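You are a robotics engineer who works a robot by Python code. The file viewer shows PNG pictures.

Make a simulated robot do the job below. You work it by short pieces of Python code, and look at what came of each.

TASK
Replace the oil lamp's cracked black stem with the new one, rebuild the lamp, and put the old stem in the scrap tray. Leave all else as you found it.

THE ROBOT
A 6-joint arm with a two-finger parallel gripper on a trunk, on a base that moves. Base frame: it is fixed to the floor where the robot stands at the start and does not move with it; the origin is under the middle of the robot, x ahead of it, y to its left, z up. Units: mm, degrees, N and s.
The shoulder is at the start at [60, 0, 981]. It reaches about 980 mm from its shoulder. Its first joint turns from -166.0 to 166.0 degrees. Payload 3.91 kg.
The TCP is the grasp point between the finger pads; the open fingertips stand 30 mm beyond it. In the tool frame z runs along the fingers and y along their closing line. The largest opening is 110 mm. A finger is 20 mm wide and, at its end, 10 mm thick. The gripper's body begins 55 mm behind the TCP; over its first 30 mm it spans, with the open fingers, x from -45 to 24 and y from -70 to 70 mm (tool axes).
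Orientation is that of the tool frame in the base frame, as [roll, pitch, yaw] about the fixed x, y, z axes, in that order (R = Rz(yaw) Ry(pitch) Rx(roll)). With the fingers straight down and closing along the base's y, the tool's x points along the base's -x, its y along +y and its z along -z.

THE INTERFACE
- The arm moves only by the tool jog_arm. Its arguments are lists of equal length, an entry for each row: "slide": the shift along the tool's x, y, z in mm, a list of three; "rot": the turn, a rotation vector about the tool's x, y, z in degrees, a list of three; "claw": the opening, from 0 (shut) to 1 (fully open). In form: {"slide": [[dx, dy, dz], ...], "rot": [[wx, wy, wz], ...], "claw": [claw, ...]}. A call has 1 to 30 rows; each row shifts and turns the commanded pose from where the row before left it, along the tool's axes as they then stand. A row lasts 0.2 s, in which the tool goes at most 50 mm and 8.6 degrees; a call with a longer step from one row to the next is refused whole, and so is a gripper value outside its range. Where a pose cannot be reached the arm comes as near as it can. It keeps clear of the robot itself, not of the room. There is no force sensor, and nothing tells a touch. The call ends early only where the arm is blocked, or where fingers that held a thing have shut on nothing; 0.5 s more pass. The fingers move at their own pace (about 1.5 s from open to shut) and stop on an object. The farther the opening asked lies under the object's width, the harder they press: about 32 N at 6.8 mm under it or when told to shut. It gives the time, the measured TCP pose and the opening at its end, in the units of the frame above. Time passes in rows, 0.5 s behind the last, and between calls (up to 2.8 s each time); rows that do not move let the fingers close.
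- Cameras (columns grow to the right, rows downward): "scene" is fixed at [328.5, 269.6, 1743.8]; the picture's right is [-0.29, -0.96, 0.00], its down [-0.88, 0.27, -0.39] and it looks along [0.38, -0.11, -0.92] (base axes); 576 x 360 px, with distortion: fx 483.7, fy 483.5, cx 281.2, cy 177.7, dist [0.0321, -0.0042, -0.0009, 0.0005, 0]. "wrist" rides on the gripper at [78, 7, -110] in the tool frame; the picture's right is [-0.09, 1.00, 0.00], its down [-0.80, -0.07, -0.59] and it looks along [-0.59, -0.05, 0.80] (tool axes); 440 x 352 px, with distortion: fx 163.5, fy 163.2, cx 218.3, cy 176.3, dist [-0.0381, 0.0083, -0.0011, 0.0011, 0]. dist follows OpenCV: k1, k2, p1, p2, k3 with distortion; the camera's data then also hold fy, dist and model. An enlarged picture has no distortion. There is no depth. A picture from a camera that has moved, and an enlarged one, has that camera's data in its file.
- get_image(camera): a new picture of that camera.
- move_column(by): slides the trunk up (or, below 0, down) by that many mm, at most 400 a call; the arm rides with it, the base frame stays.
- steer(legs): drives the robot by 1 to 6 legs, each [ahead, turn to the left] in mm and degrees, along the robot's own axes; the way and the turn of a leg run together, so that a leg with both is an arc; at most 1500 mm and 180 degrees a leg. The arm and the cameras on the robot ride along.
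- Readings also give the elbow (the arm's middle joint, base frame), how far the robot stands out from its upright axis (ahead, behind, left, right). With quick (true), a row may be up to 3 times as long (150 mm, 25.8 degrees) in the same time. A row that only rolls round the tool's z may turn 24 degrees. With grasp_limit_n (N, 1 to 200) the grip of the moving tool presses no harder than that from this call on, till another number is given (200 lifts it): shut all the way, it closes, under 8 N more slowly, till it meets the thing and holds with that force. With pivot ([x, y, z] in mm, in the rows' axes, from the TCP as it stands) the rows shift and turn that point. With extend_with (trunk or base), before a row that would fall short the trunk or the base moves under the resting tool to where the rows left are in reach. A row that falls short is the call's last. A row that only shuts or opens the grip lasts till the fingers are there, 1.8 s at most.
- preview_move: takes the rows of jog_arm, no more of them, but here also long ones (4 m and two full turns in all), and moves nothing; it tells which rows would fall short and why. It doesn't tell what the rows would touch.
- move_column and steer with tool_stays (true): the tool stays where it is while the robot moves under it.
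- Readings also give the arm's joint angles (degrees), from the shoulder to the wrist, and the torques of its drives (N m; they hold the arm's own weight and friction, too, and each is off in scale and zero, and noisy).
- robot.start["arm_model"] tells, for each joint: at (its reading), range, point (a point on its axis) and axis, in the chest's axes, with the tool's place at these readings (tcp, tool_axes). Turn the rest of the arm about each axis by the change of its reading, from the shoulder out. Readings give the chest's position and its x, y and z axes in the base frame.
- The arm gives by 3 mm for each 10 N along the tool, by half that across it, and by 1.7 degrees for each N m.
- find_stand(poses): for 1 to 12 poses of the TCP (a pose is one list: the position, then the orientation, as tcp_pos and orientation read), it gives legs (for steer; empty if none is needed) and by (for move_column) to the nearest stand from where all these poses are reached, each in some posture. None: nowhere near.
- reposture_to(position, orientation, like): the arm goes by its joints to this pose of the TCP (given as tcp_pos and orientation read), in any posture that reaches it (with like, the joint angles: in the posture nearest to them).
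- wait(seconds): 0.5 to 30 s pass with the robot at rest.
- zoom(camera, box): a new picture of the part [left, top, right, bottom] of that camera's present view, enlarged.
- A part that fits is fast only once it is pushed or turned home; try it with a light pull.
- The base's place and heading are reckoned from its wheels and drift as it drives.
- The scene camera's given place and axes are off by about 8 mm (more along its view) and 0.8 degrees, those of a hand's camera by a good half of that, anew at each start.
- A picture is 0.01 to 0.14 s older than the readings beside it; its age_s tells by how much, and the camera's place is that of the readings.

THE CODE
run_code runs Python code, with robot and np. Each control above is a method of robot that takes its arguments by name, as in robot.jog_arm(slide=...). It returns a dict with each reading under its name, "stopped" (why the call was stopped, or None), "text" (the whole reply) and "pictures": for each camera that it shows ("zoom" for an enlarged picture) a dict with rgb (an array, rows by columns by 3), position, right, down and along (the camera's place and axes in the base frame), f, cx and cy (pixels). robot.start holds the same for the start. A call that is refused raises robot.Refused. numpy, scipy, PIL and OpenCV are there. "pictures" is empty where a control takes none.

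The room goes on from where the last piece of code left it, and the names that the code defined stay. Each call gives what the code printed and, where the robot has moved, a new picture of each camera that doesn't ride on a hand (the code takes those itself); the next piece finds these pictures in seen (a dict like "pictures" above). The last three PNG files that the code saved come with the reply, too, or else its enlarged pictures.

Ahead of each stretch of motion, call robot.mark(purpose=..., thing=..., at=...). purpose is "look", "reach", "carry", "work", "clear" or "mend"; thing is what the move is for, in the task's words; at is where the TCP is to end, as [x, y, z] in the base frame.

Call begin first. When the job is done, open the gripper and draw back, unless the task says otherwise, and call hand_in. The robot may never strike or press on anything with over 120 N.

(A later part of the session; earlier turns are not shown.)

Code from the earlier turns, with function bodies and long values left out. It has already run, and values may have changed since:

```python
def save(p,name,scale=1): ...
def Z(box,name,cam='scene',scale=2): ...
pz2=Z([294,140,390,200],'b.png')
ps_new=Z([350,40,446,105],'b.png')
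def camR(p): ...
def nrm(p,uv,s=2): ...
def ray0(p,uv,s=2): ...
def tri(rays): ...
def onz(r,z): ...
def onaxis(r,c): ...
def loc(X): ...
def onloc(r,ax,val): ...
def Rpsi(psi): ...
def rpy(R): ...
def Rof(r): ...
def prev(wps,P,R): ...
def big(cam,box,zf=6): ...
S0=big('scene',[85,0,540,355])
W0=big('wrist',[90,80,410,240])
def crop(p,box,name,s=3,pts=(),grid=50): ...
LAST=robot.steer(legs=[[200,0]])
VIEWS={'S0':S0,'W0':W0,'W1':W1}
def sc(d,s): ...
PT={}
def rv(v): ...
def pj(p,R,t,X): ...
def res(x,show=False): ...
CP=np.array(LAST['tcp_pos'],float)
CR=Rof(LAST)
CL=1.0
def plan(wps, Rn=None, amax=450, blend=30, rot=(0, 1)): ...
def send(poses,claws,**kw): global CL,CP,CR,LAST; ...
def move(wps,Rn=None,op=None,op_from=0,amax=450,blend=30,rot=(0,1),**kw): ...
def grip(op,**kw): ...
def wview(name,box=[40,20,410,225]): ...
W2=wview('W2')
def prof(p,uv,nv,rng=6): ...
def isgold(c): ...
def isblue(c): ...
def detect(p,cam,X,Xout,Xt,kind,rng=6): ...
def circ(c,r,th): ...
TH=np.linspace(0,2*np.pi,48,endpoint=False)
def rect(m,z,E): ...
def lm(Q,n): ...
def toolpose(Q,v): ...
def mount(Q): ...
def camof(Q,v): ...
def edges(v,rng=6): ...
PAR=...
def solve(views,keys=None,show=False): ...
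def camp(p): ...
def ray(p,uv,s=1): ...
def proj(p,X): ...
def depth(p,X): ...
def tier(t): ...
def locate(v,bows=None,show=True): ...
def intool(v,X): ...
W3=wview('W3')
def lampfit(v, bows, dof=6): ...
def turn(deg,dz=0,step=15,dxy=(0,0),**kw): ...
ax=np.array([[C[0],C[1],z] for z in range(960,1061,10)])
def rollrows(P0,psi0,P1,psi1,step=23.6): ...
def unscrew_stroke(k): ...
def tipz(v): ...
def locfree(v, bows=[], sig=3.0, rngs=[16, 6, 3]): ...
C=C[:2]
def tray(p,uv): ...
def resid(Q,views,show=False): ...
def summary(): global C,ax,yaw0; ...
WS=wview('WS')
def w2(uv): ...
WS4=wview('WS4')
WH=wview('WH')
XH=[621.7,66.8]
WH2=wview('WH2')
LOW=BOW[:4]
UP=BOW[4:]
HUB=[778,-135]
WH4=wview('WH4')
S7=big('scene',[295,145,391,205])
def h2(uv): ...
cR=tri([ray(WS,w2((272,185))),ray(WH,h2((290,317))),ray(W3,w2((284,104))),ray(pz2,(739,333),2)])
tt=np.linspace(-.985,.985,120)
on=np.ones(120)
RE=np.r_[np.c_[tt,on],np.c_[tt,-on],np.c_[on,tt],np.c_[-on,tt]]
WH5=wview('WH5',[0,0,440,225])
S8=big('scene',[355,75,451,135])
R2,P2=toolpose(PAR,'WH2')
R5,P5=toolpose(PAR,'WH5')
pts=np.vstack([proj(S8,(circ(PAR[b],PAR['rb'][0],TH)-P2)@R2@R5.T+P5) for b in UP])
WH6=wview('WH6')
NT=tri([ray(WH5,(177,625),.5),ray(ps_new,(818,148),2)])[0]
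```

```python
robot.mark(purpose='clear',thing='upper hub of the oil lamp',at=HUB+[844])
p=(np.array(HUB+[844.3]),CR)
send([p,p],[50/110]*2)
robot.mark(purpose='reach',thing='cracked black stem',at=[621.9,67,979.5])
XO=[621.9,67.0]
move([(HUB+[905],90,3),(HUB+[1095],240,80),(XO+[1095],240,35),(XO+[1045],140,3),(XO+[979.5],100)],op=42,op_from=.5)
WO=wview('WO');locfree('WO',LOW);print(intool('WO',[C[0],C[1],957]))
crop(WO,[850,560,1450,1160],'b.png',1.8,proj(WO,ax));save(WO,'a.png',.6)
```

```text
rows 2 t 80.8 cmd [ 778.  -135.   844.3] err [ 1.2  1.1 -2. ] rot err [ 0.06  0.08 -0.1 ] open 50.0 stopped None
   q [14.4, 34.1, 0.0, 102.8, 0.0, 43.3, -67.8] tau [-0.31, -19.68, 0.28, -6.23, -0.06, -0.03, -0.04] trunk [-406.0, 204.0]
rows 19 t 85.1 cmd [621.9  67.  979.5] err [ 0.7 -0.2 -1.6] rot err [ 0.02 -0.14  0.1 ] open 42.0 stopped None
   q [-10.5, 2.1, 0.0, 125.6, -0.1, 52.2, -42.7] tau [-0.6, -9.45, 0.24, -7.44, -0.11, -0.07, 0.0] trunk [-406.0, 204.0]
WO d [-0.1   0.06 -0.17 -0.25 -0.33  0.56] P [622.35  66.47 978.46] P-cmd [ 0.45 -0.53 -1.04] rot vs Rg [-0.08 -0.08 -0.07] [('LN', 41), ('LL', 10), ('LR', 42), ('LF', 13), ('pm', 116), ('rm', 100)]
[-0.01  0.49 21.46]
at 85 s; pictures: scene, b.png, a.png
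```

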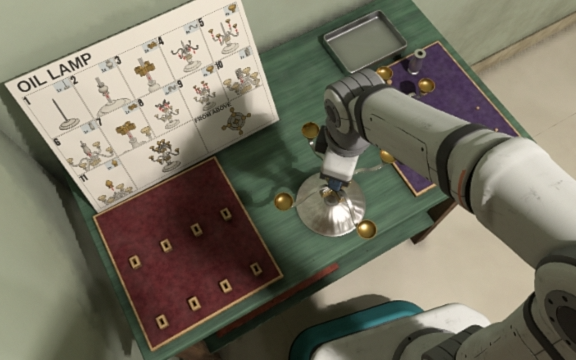

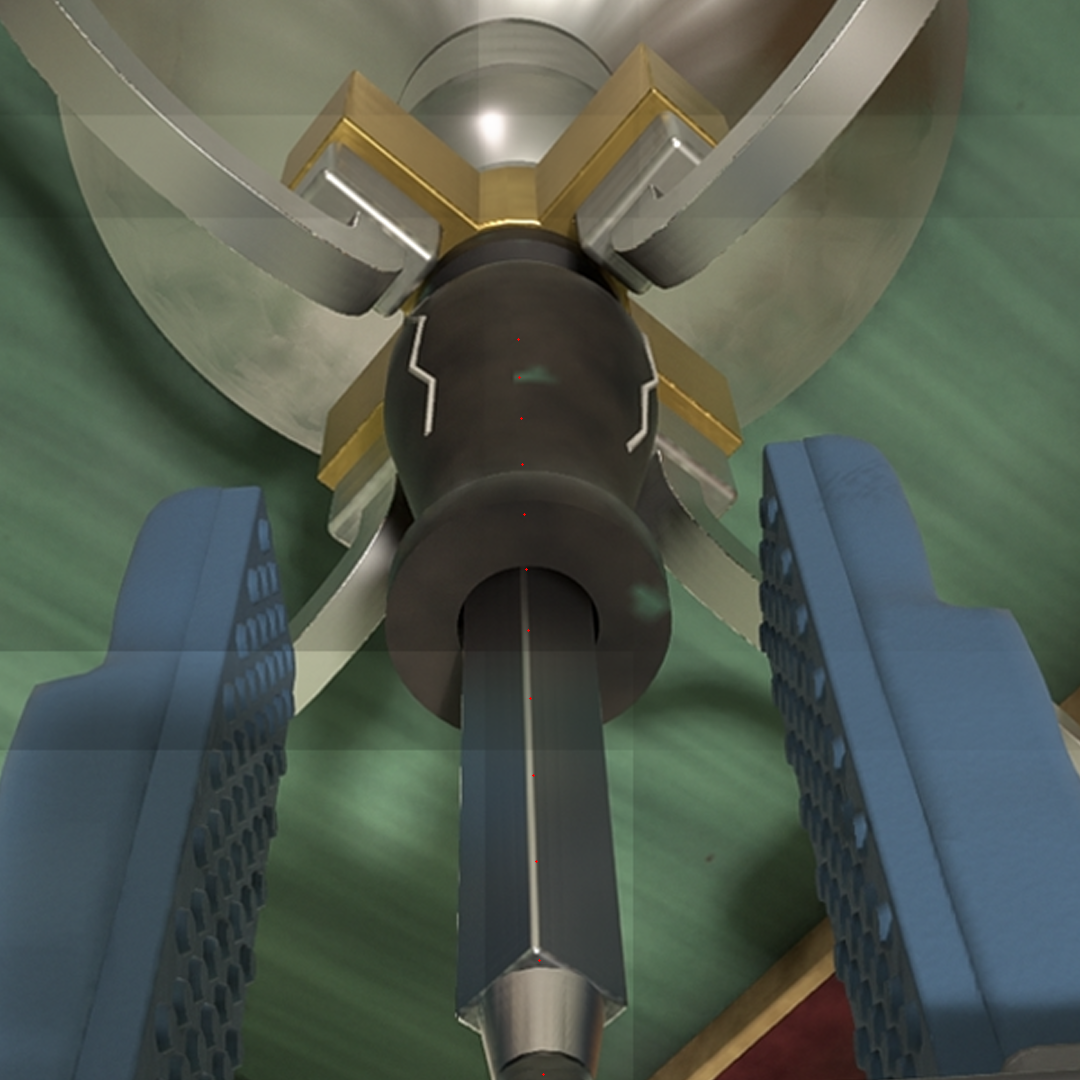

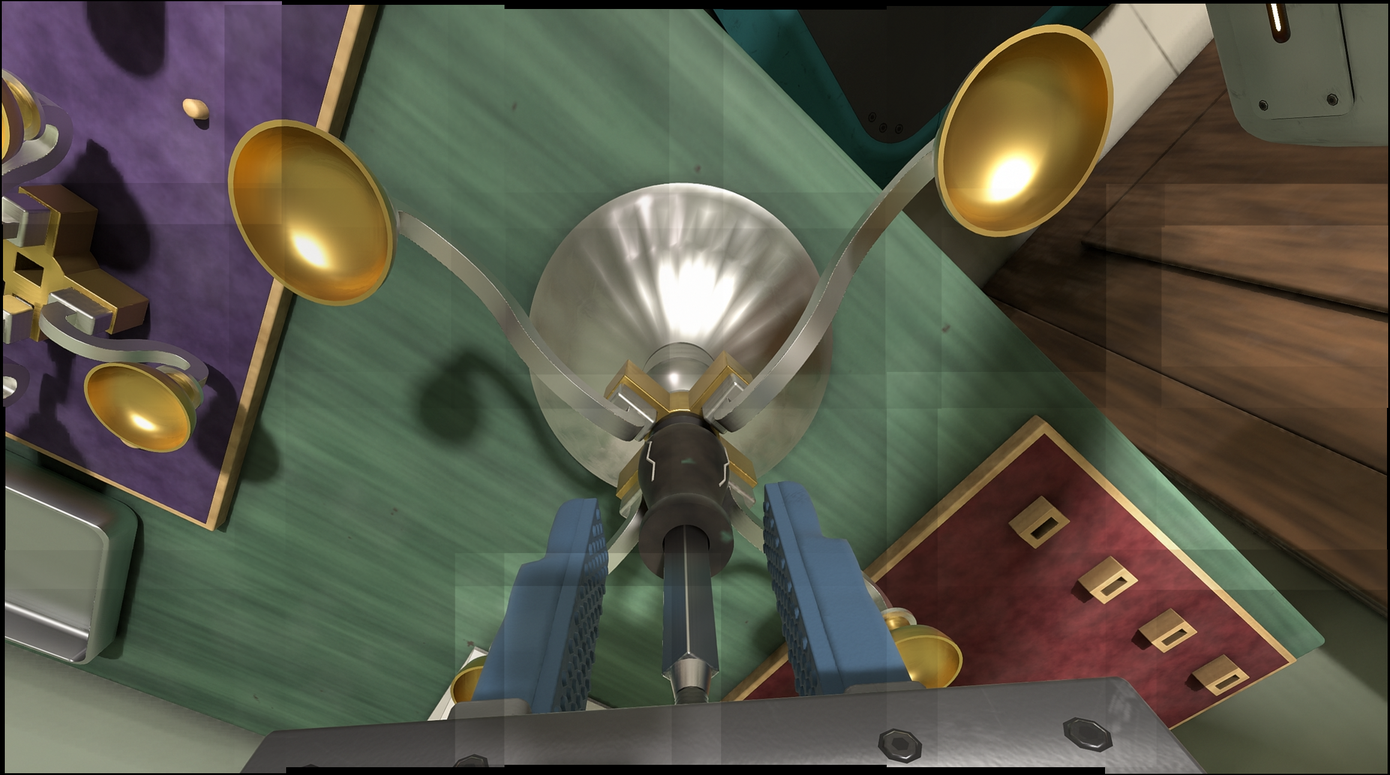

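```python
XO=[621.7,67.0]
robot.mark(purpose='work',thing='cracked black stem',at=XO+[1112])
grip(0,grasp_limit_n=35)
WO2=wview('WO2');locfree('WO2',LOW);print(intool('WO2',[C[0],C[1],957]))
crop(WO2,[850,560,1450,1160],'a.png',1.8,proj(WO2,ax))
if 22<LAST['opening']<26:
    move([(XO+[995],30,1),(XO+[1112],70)])
    WO3=wview('WO3');locfree('WO3',LOW);print(intool('WO3',[C[0],C[1],1023.5]))
    crop(WO3,[850,460,1450,1060],'b.png',1.8,proj(WO3,ax))
    S9=big('scene',[295,120,391,180]);VIEWS['S9']=S9;save(S9,'c.png',2)
```

```text
rows 1 t 86.0 cmd [621.9  67.  979.5] err [ 0.9 -0.1 -1.9] rot err [ 0.02 -0.14  0.1 ] open 23.2 stopped None
   q [-10.6, 2.2, 0.0, 125.6, -0.1, 52.1, -42.6] tau [-0.24, -9.53, 0.37, -7.35, -0.07, -0.05, -0.03] trunk [-406.0, 204.0]
WO2 d [-0.12  0.02 -0.16 -0.31 -0.16  0.52] P [622.49  66.74 978.12] P-cmd [ 0.59 -0.26 -1.38] rot vs Rg [-0.1  -0.12 -0.06] [('LN', 41), ('LL', 21), ('LR', 43), ('LF', 22), ('pm', 116), ('rm', 98)]
[ 0.29  0.45 21.12]
rows 12 t 88.8 cmd [ 621.7   67.  1112. ] err [ 0.8  0.9 -1.8] rot err [ 0.02 -0.14  0.1 ] open 23.2 stopped None
   q [-10.7, -5.1, 0.0, 111.4, -0.1, 73.6, -42.5] tau [-0.56, -7.93, 0.36, -9.51, -0.08, -0.04, 0.01] trunk [-406.0, 204.0]
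WO3 d [-0.1   0.   -0.16 -0.95  0.04 -0.09] P [ 621.55   67.94 1110.11] P-cmd [-0.15  0.94 -1.89] rot vs Rg [-0.08 -0.14 -0.06] [('LN', 42), ('LL', 33), ('LR', 40), ('LF', 43), ('pm', 179), ('rm', 139)]
[ 0.72 -0.84 86.61]
at 89 s; pictures: scene, a.png, b.png, c.png
```

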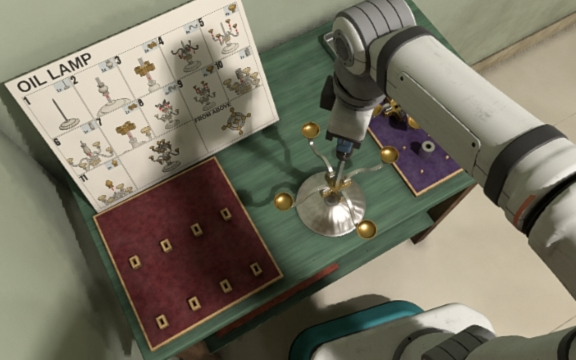

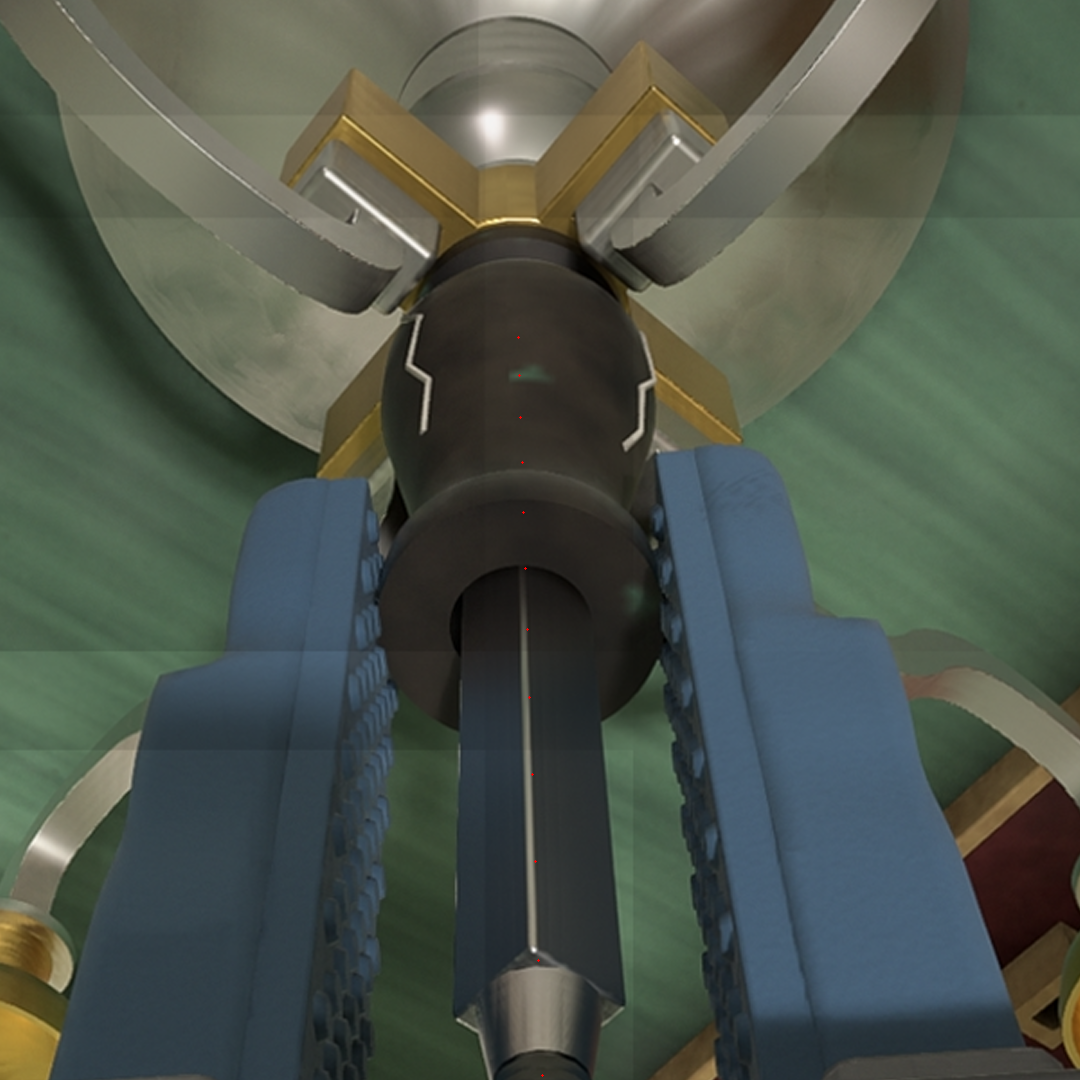

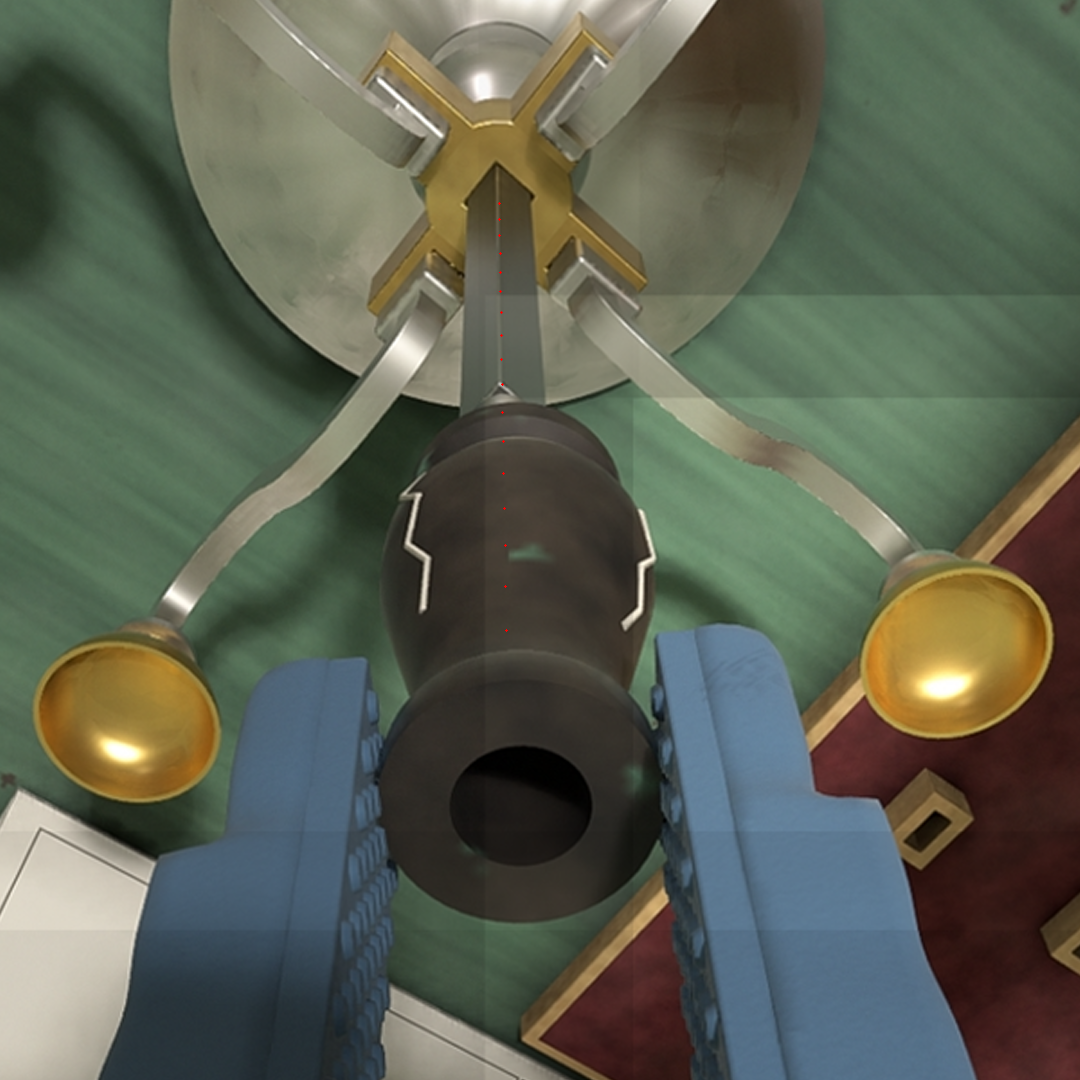

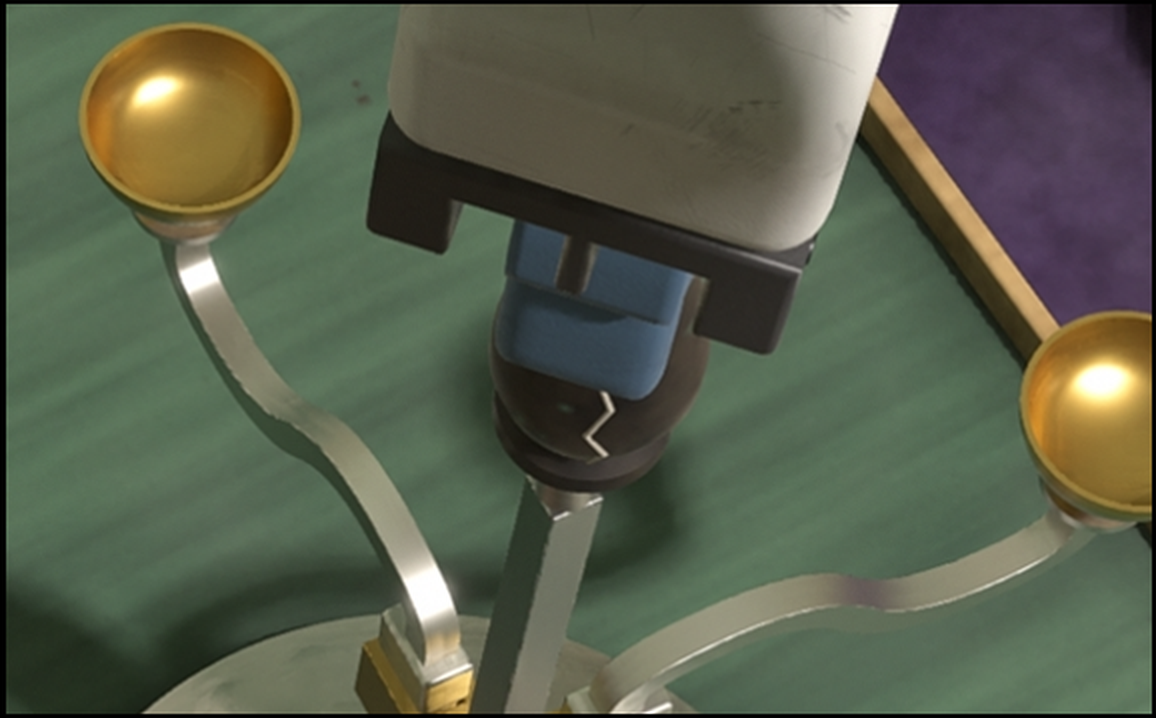

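```python
a,b=onz(ray(S0,(530,155),.5),800.5),onz(ray(S0,(860,5),.5),800.5);print(a,b)
TR=[948,-132]
nrm_w=np.array([np.cos(np.radians(12.4)),np.sin(np.radians(12.4))]);gap=(a[:2]-TR)@nrm_w;print('wall gap',gap)
wps=[([640,52,1128],150,12),(TR+[1060],240,90),(TR+[900],200,3),(TR+[883],35)]
txt=prev(plan(wps),CP,CR);print(txt)
if gap>100 and txt.startswith('every'):
    robot.mark(purpose='carry',thing='cracked black stem',at=TR+[883])
    move(wps)
    WT=wview('WT');locfree('WT',[]);save(WT,'a.png',.6)
    S10=big('scene',[320,10,416,70]);VIEWS['S10']=S10;save(S10,'c.png',2)
```

```text
[1020.6    93.78  800.5 ] [1083.54 -204.29  800.5 ]
wall gap 119.38697076890068
every row is in reach
rows 17 t 92.5 cmd [ 948. -132.  883.] err [-2.1 -0.1  1.1] rot err [-0.02 -0.36 -0.  ] open 23.2 stopped None
   q [10.7, 53.1, 0.0, 58.8, 0.1, 67.8, -64.0] tau [0.84, -23.35, 0.29, -6.85, -0.31, 0.1, -0.06] trunk [-406.0, 204.0]
WT d [-0.    0.03 -0.03  0.2   1.18  0.95] P [ 946.1  -130.92  885.05] P-cmd [-1.9   1.08  2.05] rot vs Rg [-0.02 -0.33 -0.03] [('pm', 129)]
at 92 s; pictures: scene, a.png, c.png
```

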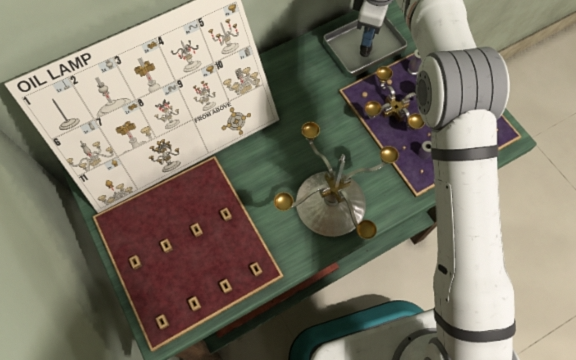

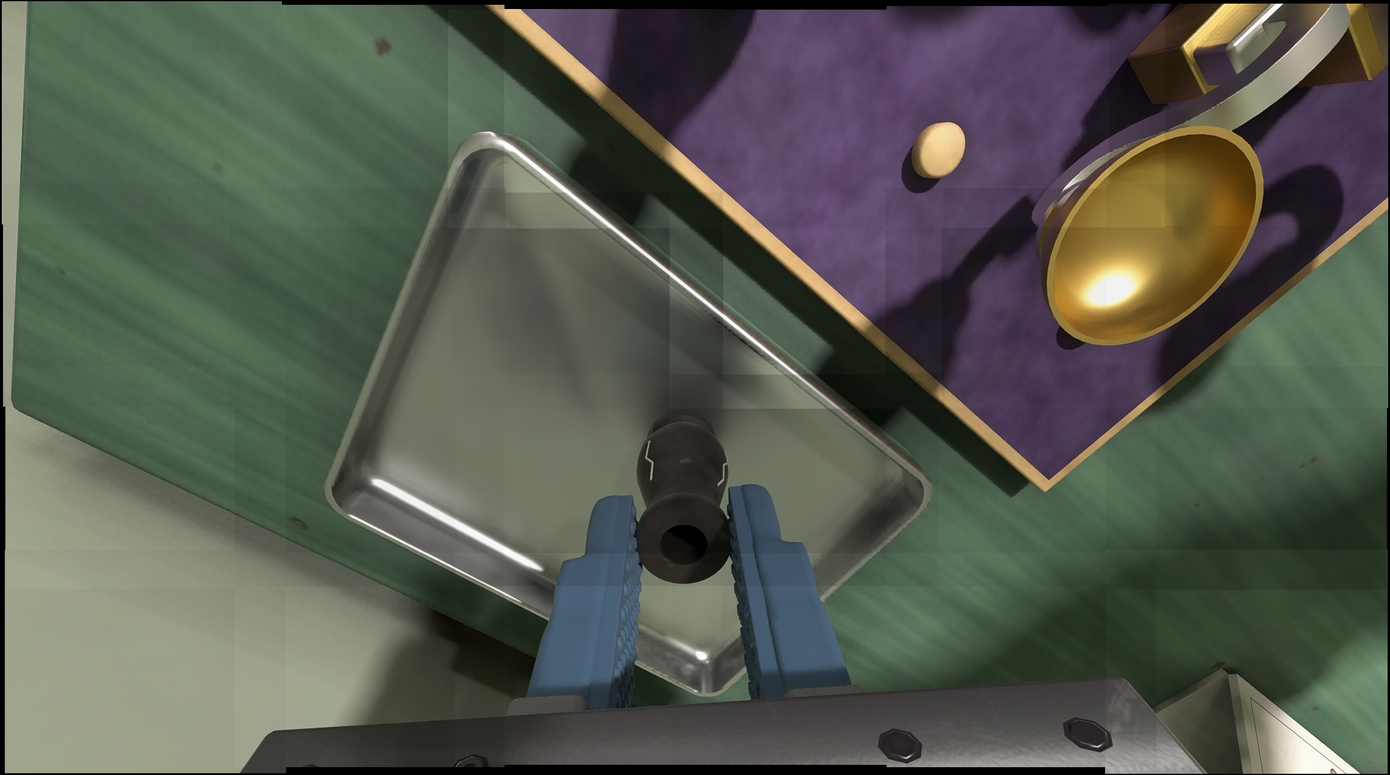

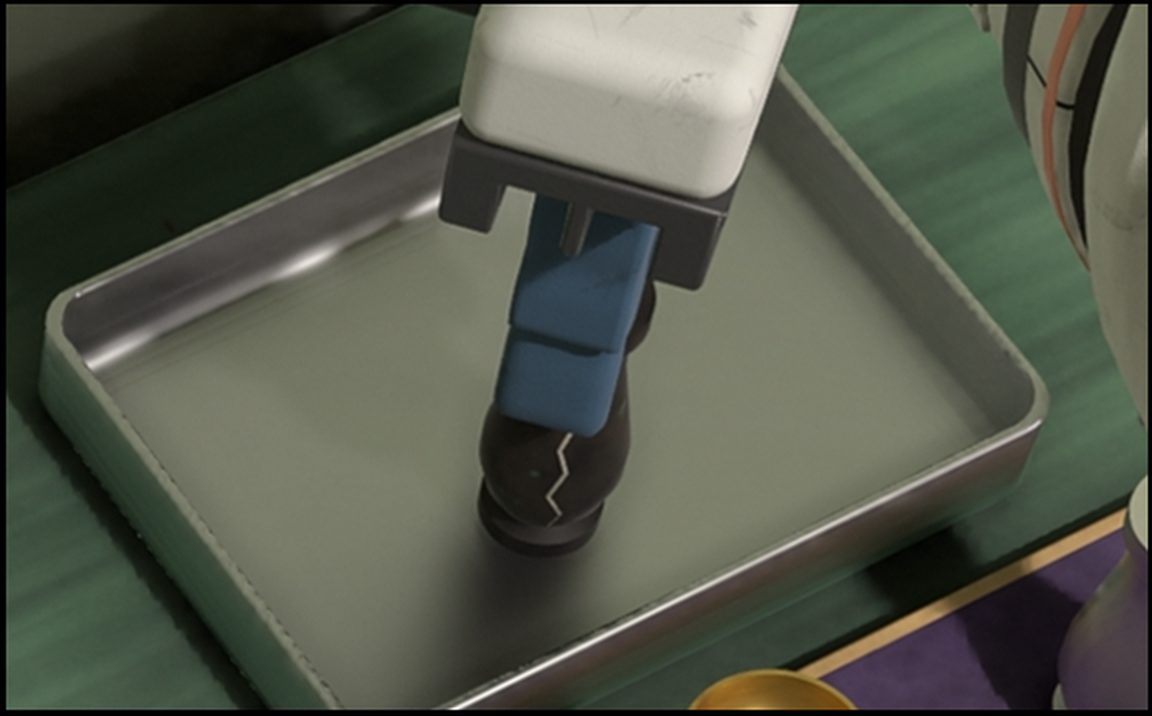

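```python
robot.mark(purpose='clear',thing='cracked black stem',at=TR+[884])
p=(np.array([947.3,-132,884.]),CR)
send([p,p],[42/110]*2)
NS=[862.2,-213.6]
robot.mark(purpose='reach',thing='new stem',at=NS+[893.5])
move([(TR+[905],80,3),(TR+[955],160,35),(NS+[955],160,30),(NS+[915],120,3),(NS+[893.5],60)])
WN=wview('WN');locfree('WN',[]);print(intool('WN',NT))
crop(WN,[850,460,1450,1060],'b.png',1.8);save(WN,'a.png',.6)
```

```text
rows 2 t 93.1 cmd [ 947.3 -132.   884. ] err [ 0.6 -0.6 -1.7] rot err [ 0.14  0.02 -0.1 ] open 42.4 stopped None
   q [10.8, 53.3, 0.0, 58.6, 0.1, 68.3, -64.2] tau [-0.42, -26.24, 0.3, -8.51, -0.15, 0.09, -0.02] trunk [-406.0, 204.0]
rows 11 t 95.7 cmd [ 862.2 -213.6  893.5] err [ 1.2  0.1 -2.2] rot err [ 0.2  0.1 -0.1] open 42.4 stopped None
   q [19.4, 43.0, 0.0, 76.8, 0.1, 60.4, -72.8] tau [-0.44, -22.97, 0.46, -8.29, -0.09, 0.07, -0.02] trunk [-406.0, 204.0]
WN d [-0.06  0.08  0.08 -2.67  1.78  1.4 ] P [ 860.73 -211.72  892.7 ] P-cmd [-1.47  1.88 -0.8 ] rot vs Rg [ 0.14  0.18 -0.02] [('pm', 156)]
[-0.98 -1.14 18.99]
at 96 s; pictures: scene, b.png, a.png
```

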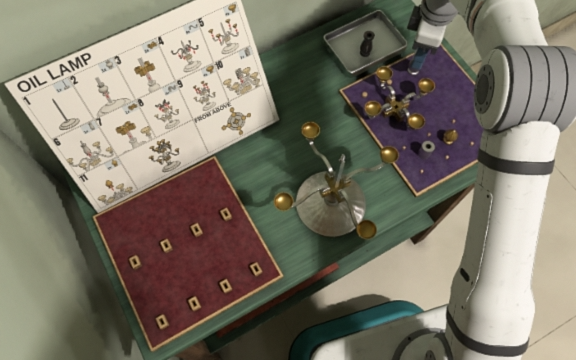

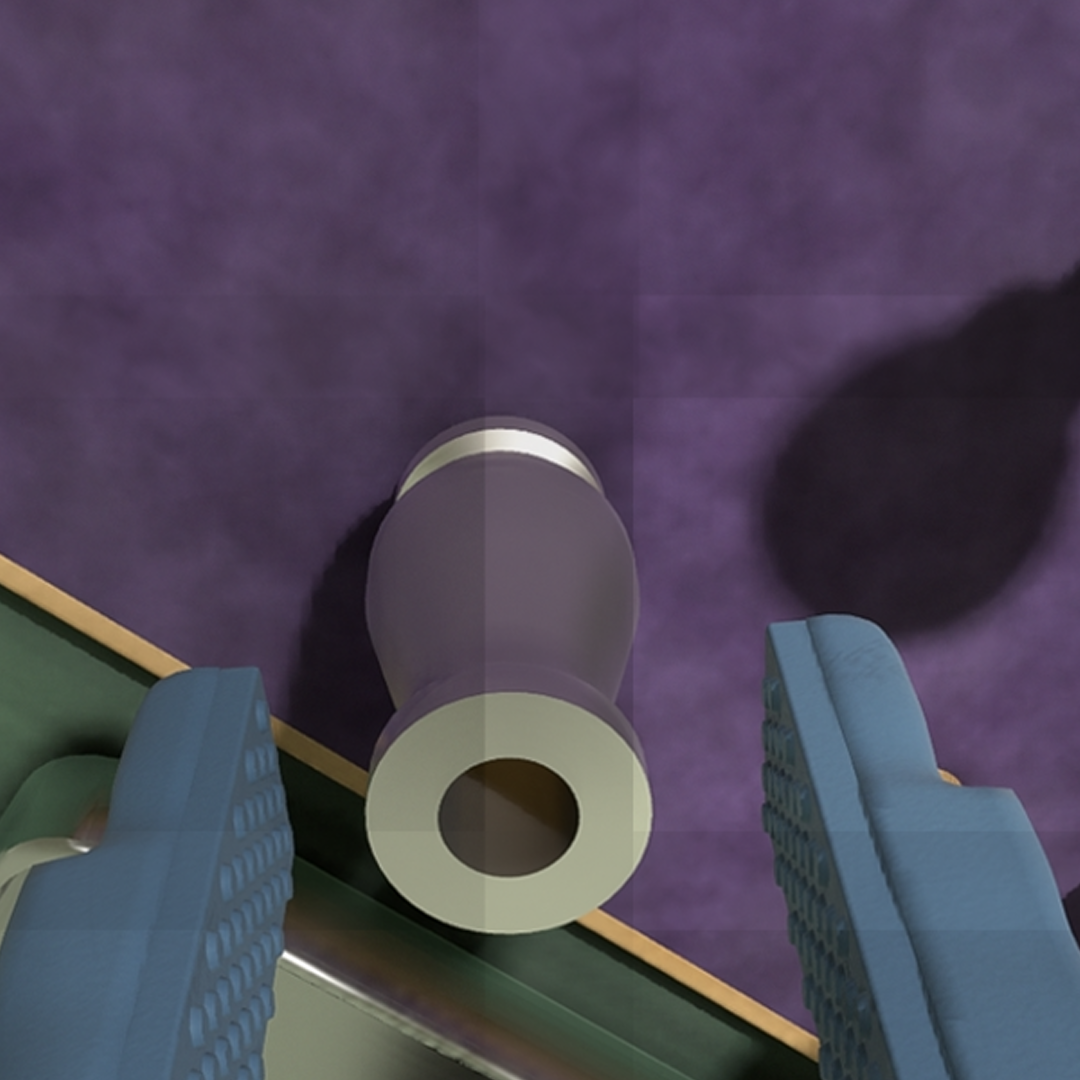

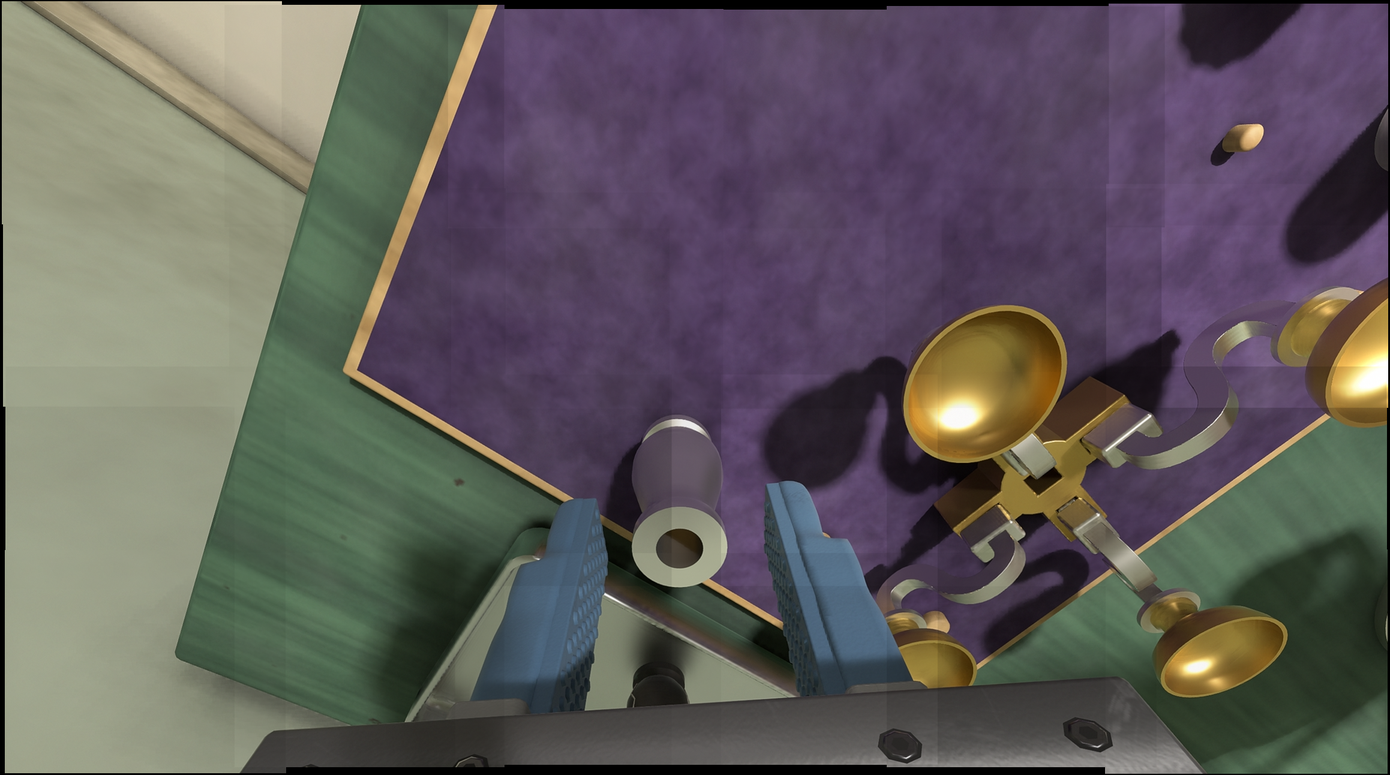

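```python
NS=[863.7,-213.5]
p=(np.array(NS+[893.5]),CR)
send([p,p],[CL,0],grasp_limit_n=35)
WN2=wview('WN2');locfree('WN2',[]);print(intool('WN2',NT))
crop(WN2,[850,460,1450,1060],'a.png',1.8)
if 22<LAST['opening']<26:
    robot.mark(purpose='carry',thing='new stem',at=XO+[1112])
    move([(NS+[908],35,3),(NS+[1155],240,110),(XO+[1155],240,22),(XO+[1112],90)])
    WN3=wview('WN3');locfree('WN3',LOW);print(intool('WN3',[C[0],C[1],1023.5]))
    crop(WN3,[850,460,1450,1060],'b.png',1.8,proj(WN3,ax))
    S11=big('scene',[295,120,391,180]);VIEWS['S11']=S11;save(S11,'c.png',2)
```

```text
rows 2 t 96.9 cmd [ 863.7 -213.5  893.5] err [-0.3  0.2 -1.9] rot err [ 0.16 -0.12 -0.1 ] open 23.2 stopped None
   q [19.4, 43.0, 0.0, 76.7, 0.1, 60.3, -72.7] tau [-0.14, -24.37, 0.34, -8.34, -0.1, -0.06, -0.06] trunk [-406.0, 204.0]
WN2 d [-0.1   0.08  0.1  -1.3   1.5   1.21] P [ 862.1  -211.8   892.81] P-cmd [-1.6   1.7  -0.69] rot vs Rg [ 0.06 -0.04 -0.  ] [('pm', 146)]
[-0.19  0.08 19.1 ]
rows 19 t 101.2 cmd [ 621.7   67.  1112. ] err [0.  0.6 0.4] rot err [ 0.08 -0.06 -0.  ] open 23.2 stopped None
   q [-10.6, -5.2, 0.0, 111.2, 0.1, 74.0, -42.7] tau [-0.58, -7.99, 0.3, -9.14, -0.11, 0.05, 0.0] trunk [-406.0, 204.0]
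WN3 d [-0.03 -0.02 -0.04 -0.71 -0.06 -0.42] P [ 620.99   67.54 1111.98] P-cmd [-0.71  0.54 -0.02] rot vs Rg [ 0.05 -0.08 -0.04] [('LN', 45), ('LL', 33), ('LR', 41), ('LF', 44), ('pm', 179), ('rm', 150)]
[ 0.17 -1.25 88.48]
at 101 s; pictures: scene, a.png, b.png, c.png
```

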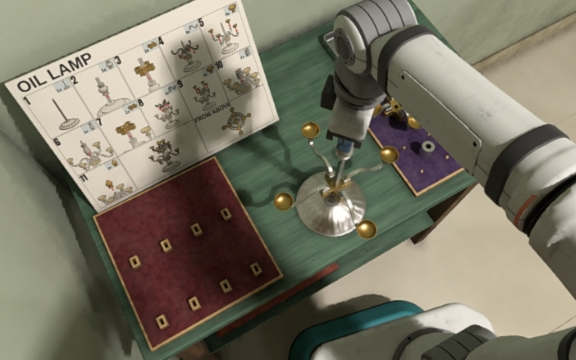

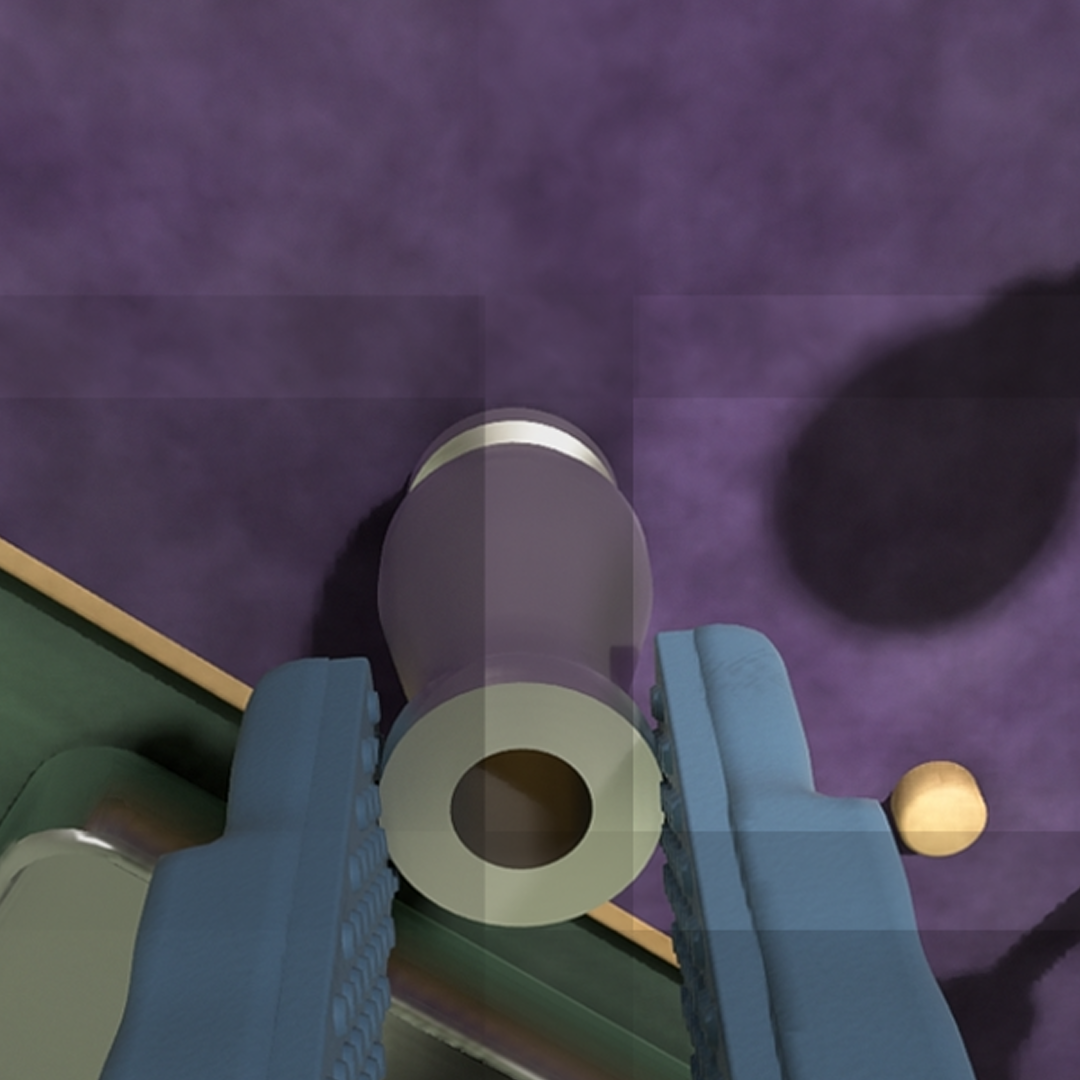

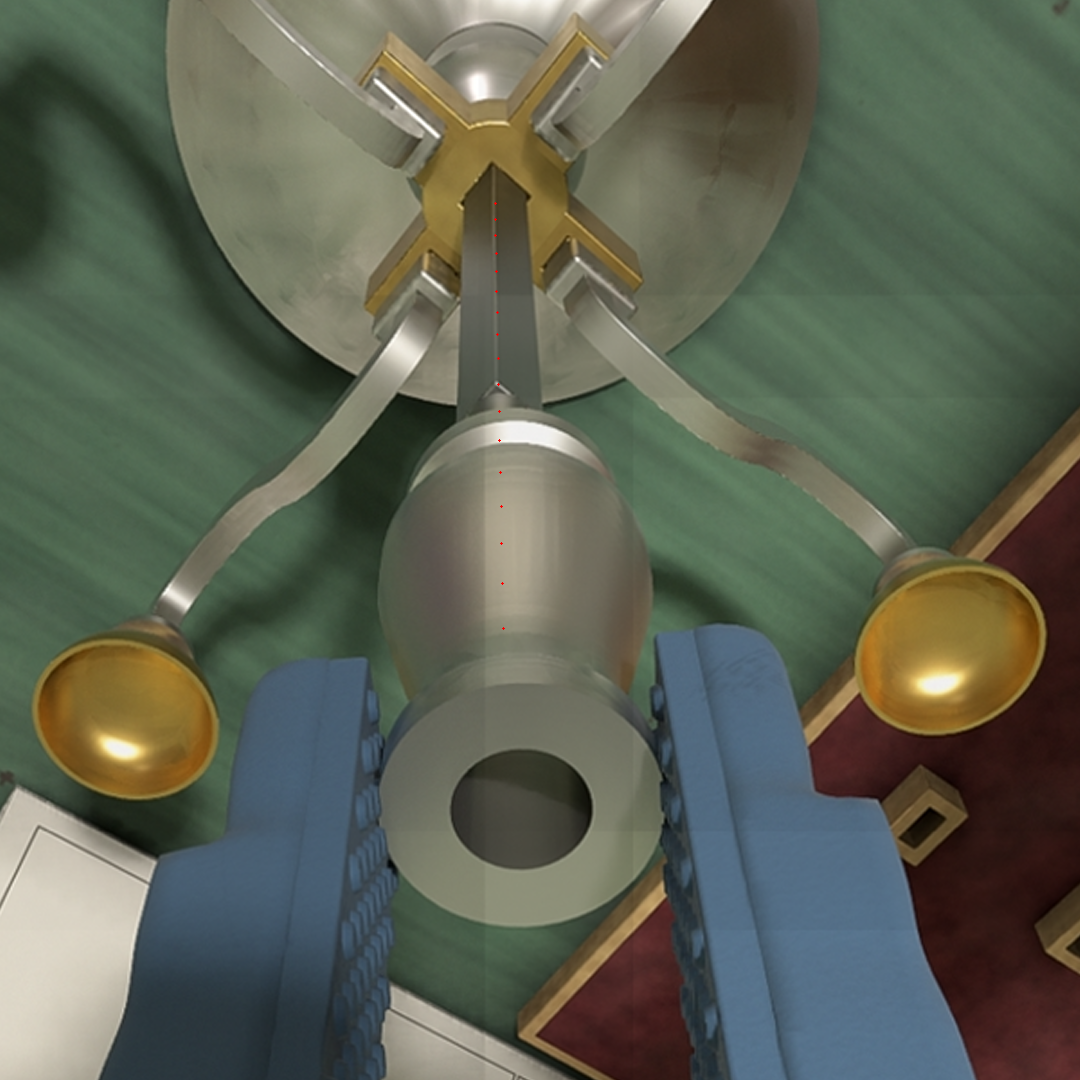

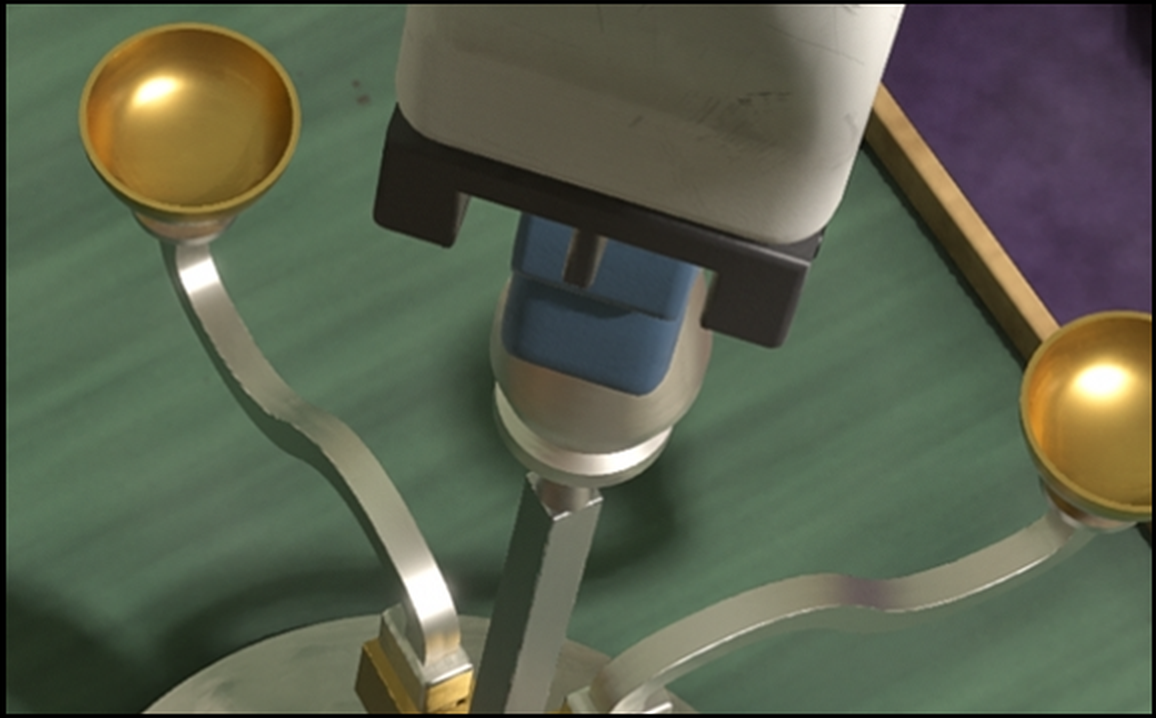

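```python
cn=C+5.5*np.array([np.cos(np.radians(233.1)),np.sin(np.radians(233.1))])
print('shoulder',onaxis(ray(WO,h2((535,948))),cn),'cone top',onaxis(ray(WH2,h2((535,908))),C+3*(cn-C)/5.5))
def g2(uv): return (850+uv[0]/1.8,460+uv[1]/1.8)
for W,uv,uv2 in [(WO3,(515,403),(521,805.5)),(WN3,(511,408),(521.5,808.5))]: print(onz(tray(W,g2(uv)),80),onz(tray(W,g2(uv2)),18.8))
robot.mark(purpose='work',thing='new stem',at=[622,66.3,978])
move([([622.1,66.1,1104],25,2),([622.1,66.1,1090],25)])
WN4=wview('WN4');locfree('WN4',LOW);print(intool('WN4',[C[0],C[1],1008]))
crop(WN4,[850,460,1450,1060],'b.png',1.8,proj(WN4,ax))
S12=big('scene',[295,125,391,185]);VIEWS['S12']=S12;crop(S12,[180,60,420,330],'c.png',4,proj(S12,ax))
```

```text
shoulder [ 618.67   62.36 1004.8 ] cone top [ 619.98   64.52 1011.07]
[12.39  1.33 80.  ] [ 0.25 -0.06 18.8 ]
[11.89  0.86 80.  ] [-0.05 -0.04 18.8 ]
rows 5 t 102.4 cmd [ 622.1   66.1 1090. ] err [ 1.7  0.5 -2.2] rot err [ 0.08 -0.06 -0.  ] open 23.2 stopped None
   q [-10.4, -4.3, 0.0, 114.1, 0.1, 70.2, -42.9] tau [-0.29, -8.68, 0.37, -8.82, -0.06, -0.03, -0.08] trunk [-406.0, 204.0]
WN4 d [-0.05  0.   -0.03 -1.24 -0.36  0.56] P [ 622.56   66.24 1088.36] P-cmd [ 0.46  0.14 -1.64] rot vs Rg [ 0.03 -0.06 -0.03] [('LN', 40), ('LL', 40), ('LR', 38), ('LF', 43), ('pm', 168), ('rm', 124)]
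[ 0.02  0.79 80.36]
at 102 s; pictures: scene, b.png, c.png
```

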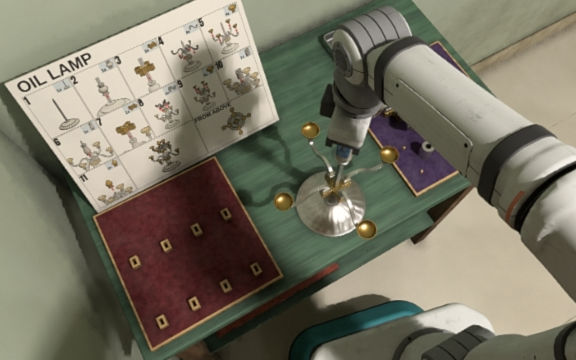

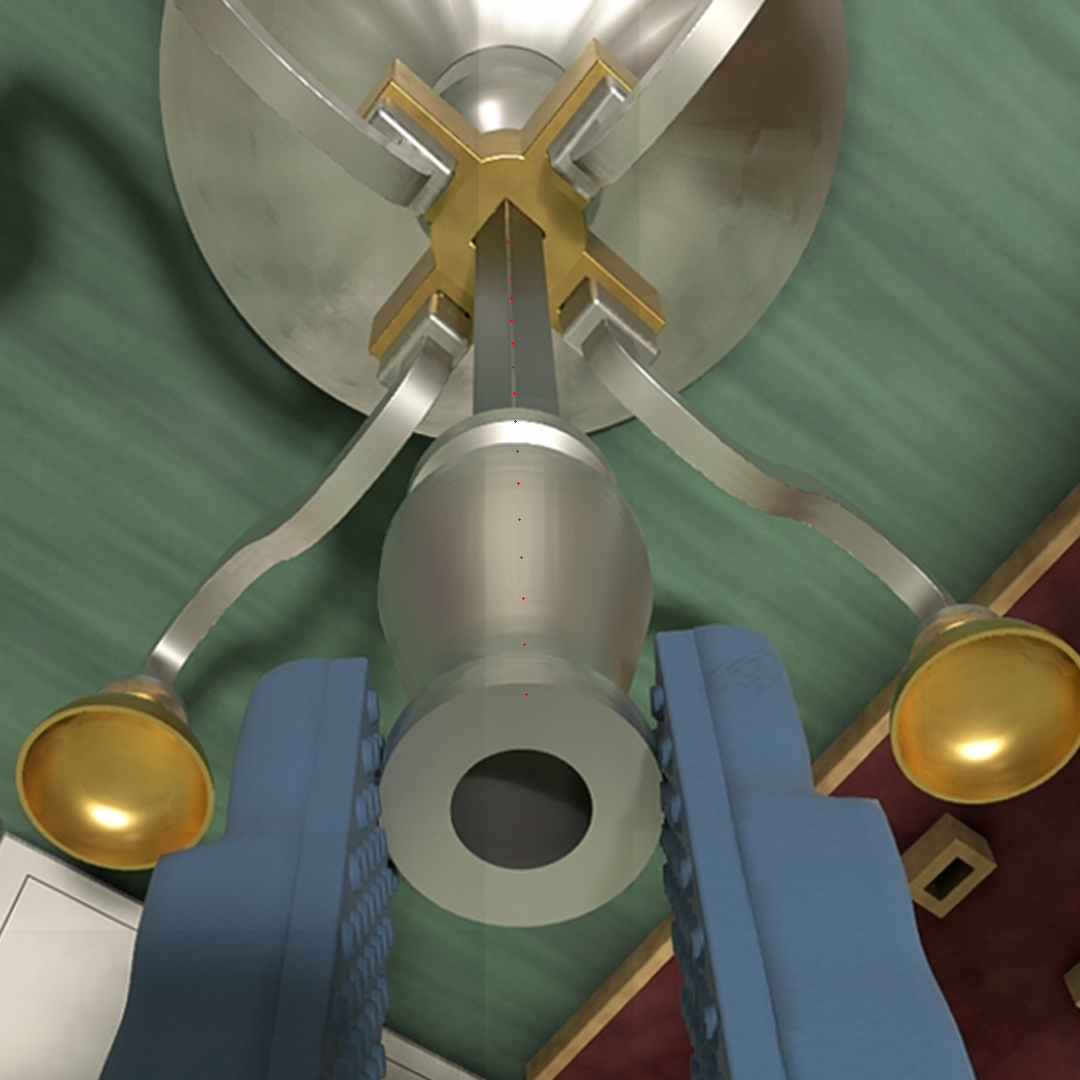

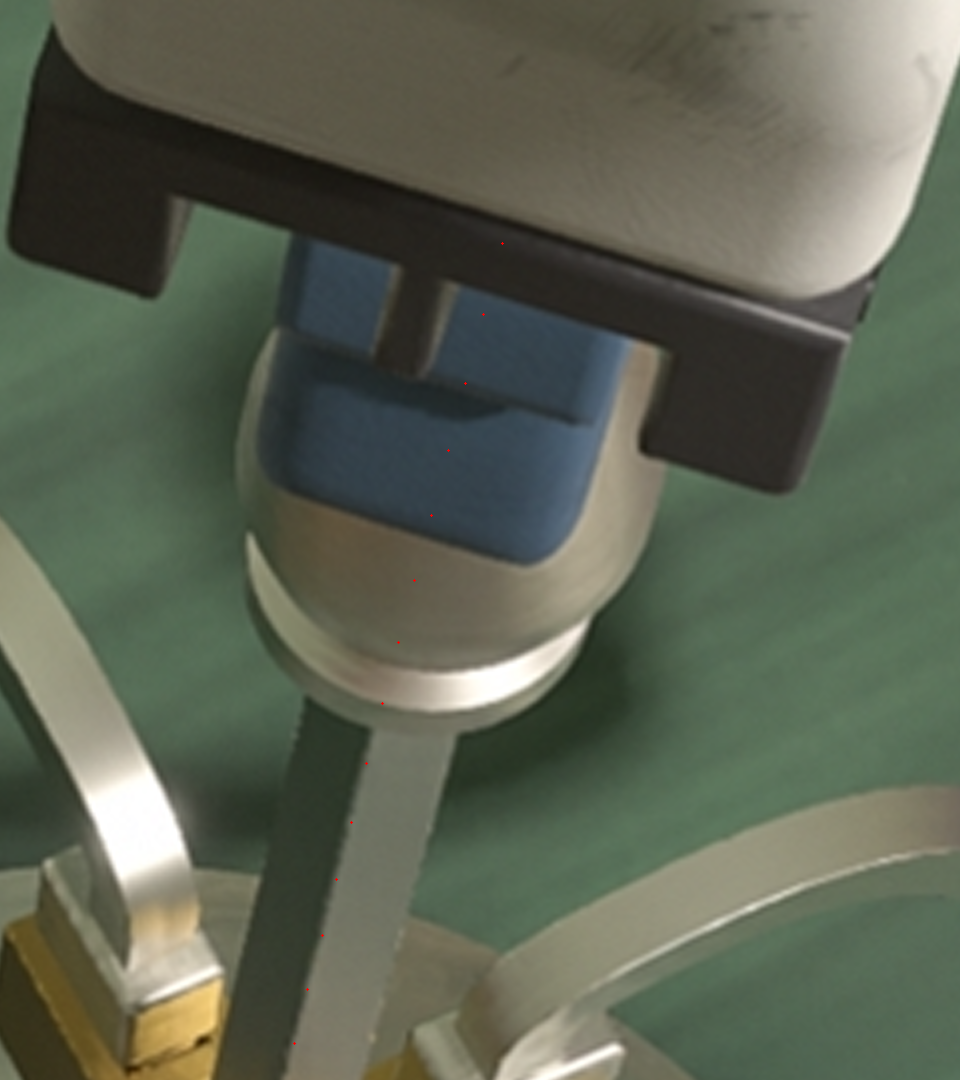

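```python
XN=[621.6,66.5]
move([(XN+[1088.8],8,.3),(XN+[1080],12)])
WN5=wview('WN5');R_,P_=locfree('WN5',LOW);print(intool('WN5',[C[0],C[1],1000]))
crop(WN5,[850,460,1450,1060],'a.png',1.8,proj(WN5,ax))
if P_[2]<1081.5 and LAST['joint torques'][3]<-7.3:
    move([(XN+[1060],40)])
    WN6=wview('WN6');R_,P_=locfree('WN6',LOW);print(intool('WN6',[C[0],C[1],1000]))
    crop(WN6,[850,460,1450,1060],'b.png',1.8,proj(WN6,ax))
```

```text
rows 5 t 103.7 cmd [ 621.6   66.5 1080. ] err [ 1.1  0.9 -0.3] rot err [ 0.  0. -0.] open 23.2 stopped None
   q [-10.6, -4.0, 0.0, 115.3, 0.0, 68.7, -42.7] tau [0.16, -8.05, 0.56, -8.78, 0.04, -0.12, -0.08] trunk [-406.0, 204.0]
WN5 d [ 0.   -0.05 -0.03 -0.63  0.25 -0.96] P [ 622.07   67.65 1078.74] P-cmd [ 0.47  1.15 -1.26] rot vs Rg [ 0.   -0.05 -0.03] [('LN', 40), ('LL', 39), ('LR', 40), ('LF', 38), ('pm', 164), ('rm', 132)]
[ 0.82 -0.43 78.74]
rows 3 t 104.7 cmd [ 621.6   66.5 1060. ] err [ 0.4  0.  -2.5] rot err [0.14 0.02 0.  ] open 23.2 stopped None
   q [-10.4, -3.1, 0.0, 117.8, 0.1, 65.4, -42.9] tau [-0.15, -8.76, 0.4, -8.76, -0.13, -0.02, -0.02] trunk [-406.0, 204.0]
WN6 d [-0.09 -0.06 -0.04 -0.03 -0.05  0.48] P [ 621.97   66.45 1057.98] P-cmd [ 0.37 -0.05 -2.02] rot vs Rg [ 0.05 -0.04 -0.04] [('LN', 46), ('LL', 32), ('LR', 42), ('LF', 28), ('pm', 150), ('rm', 114)]
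[-0.18  0.15 57.98]
at 105 s; pictures: scene, a.png, b.png
```

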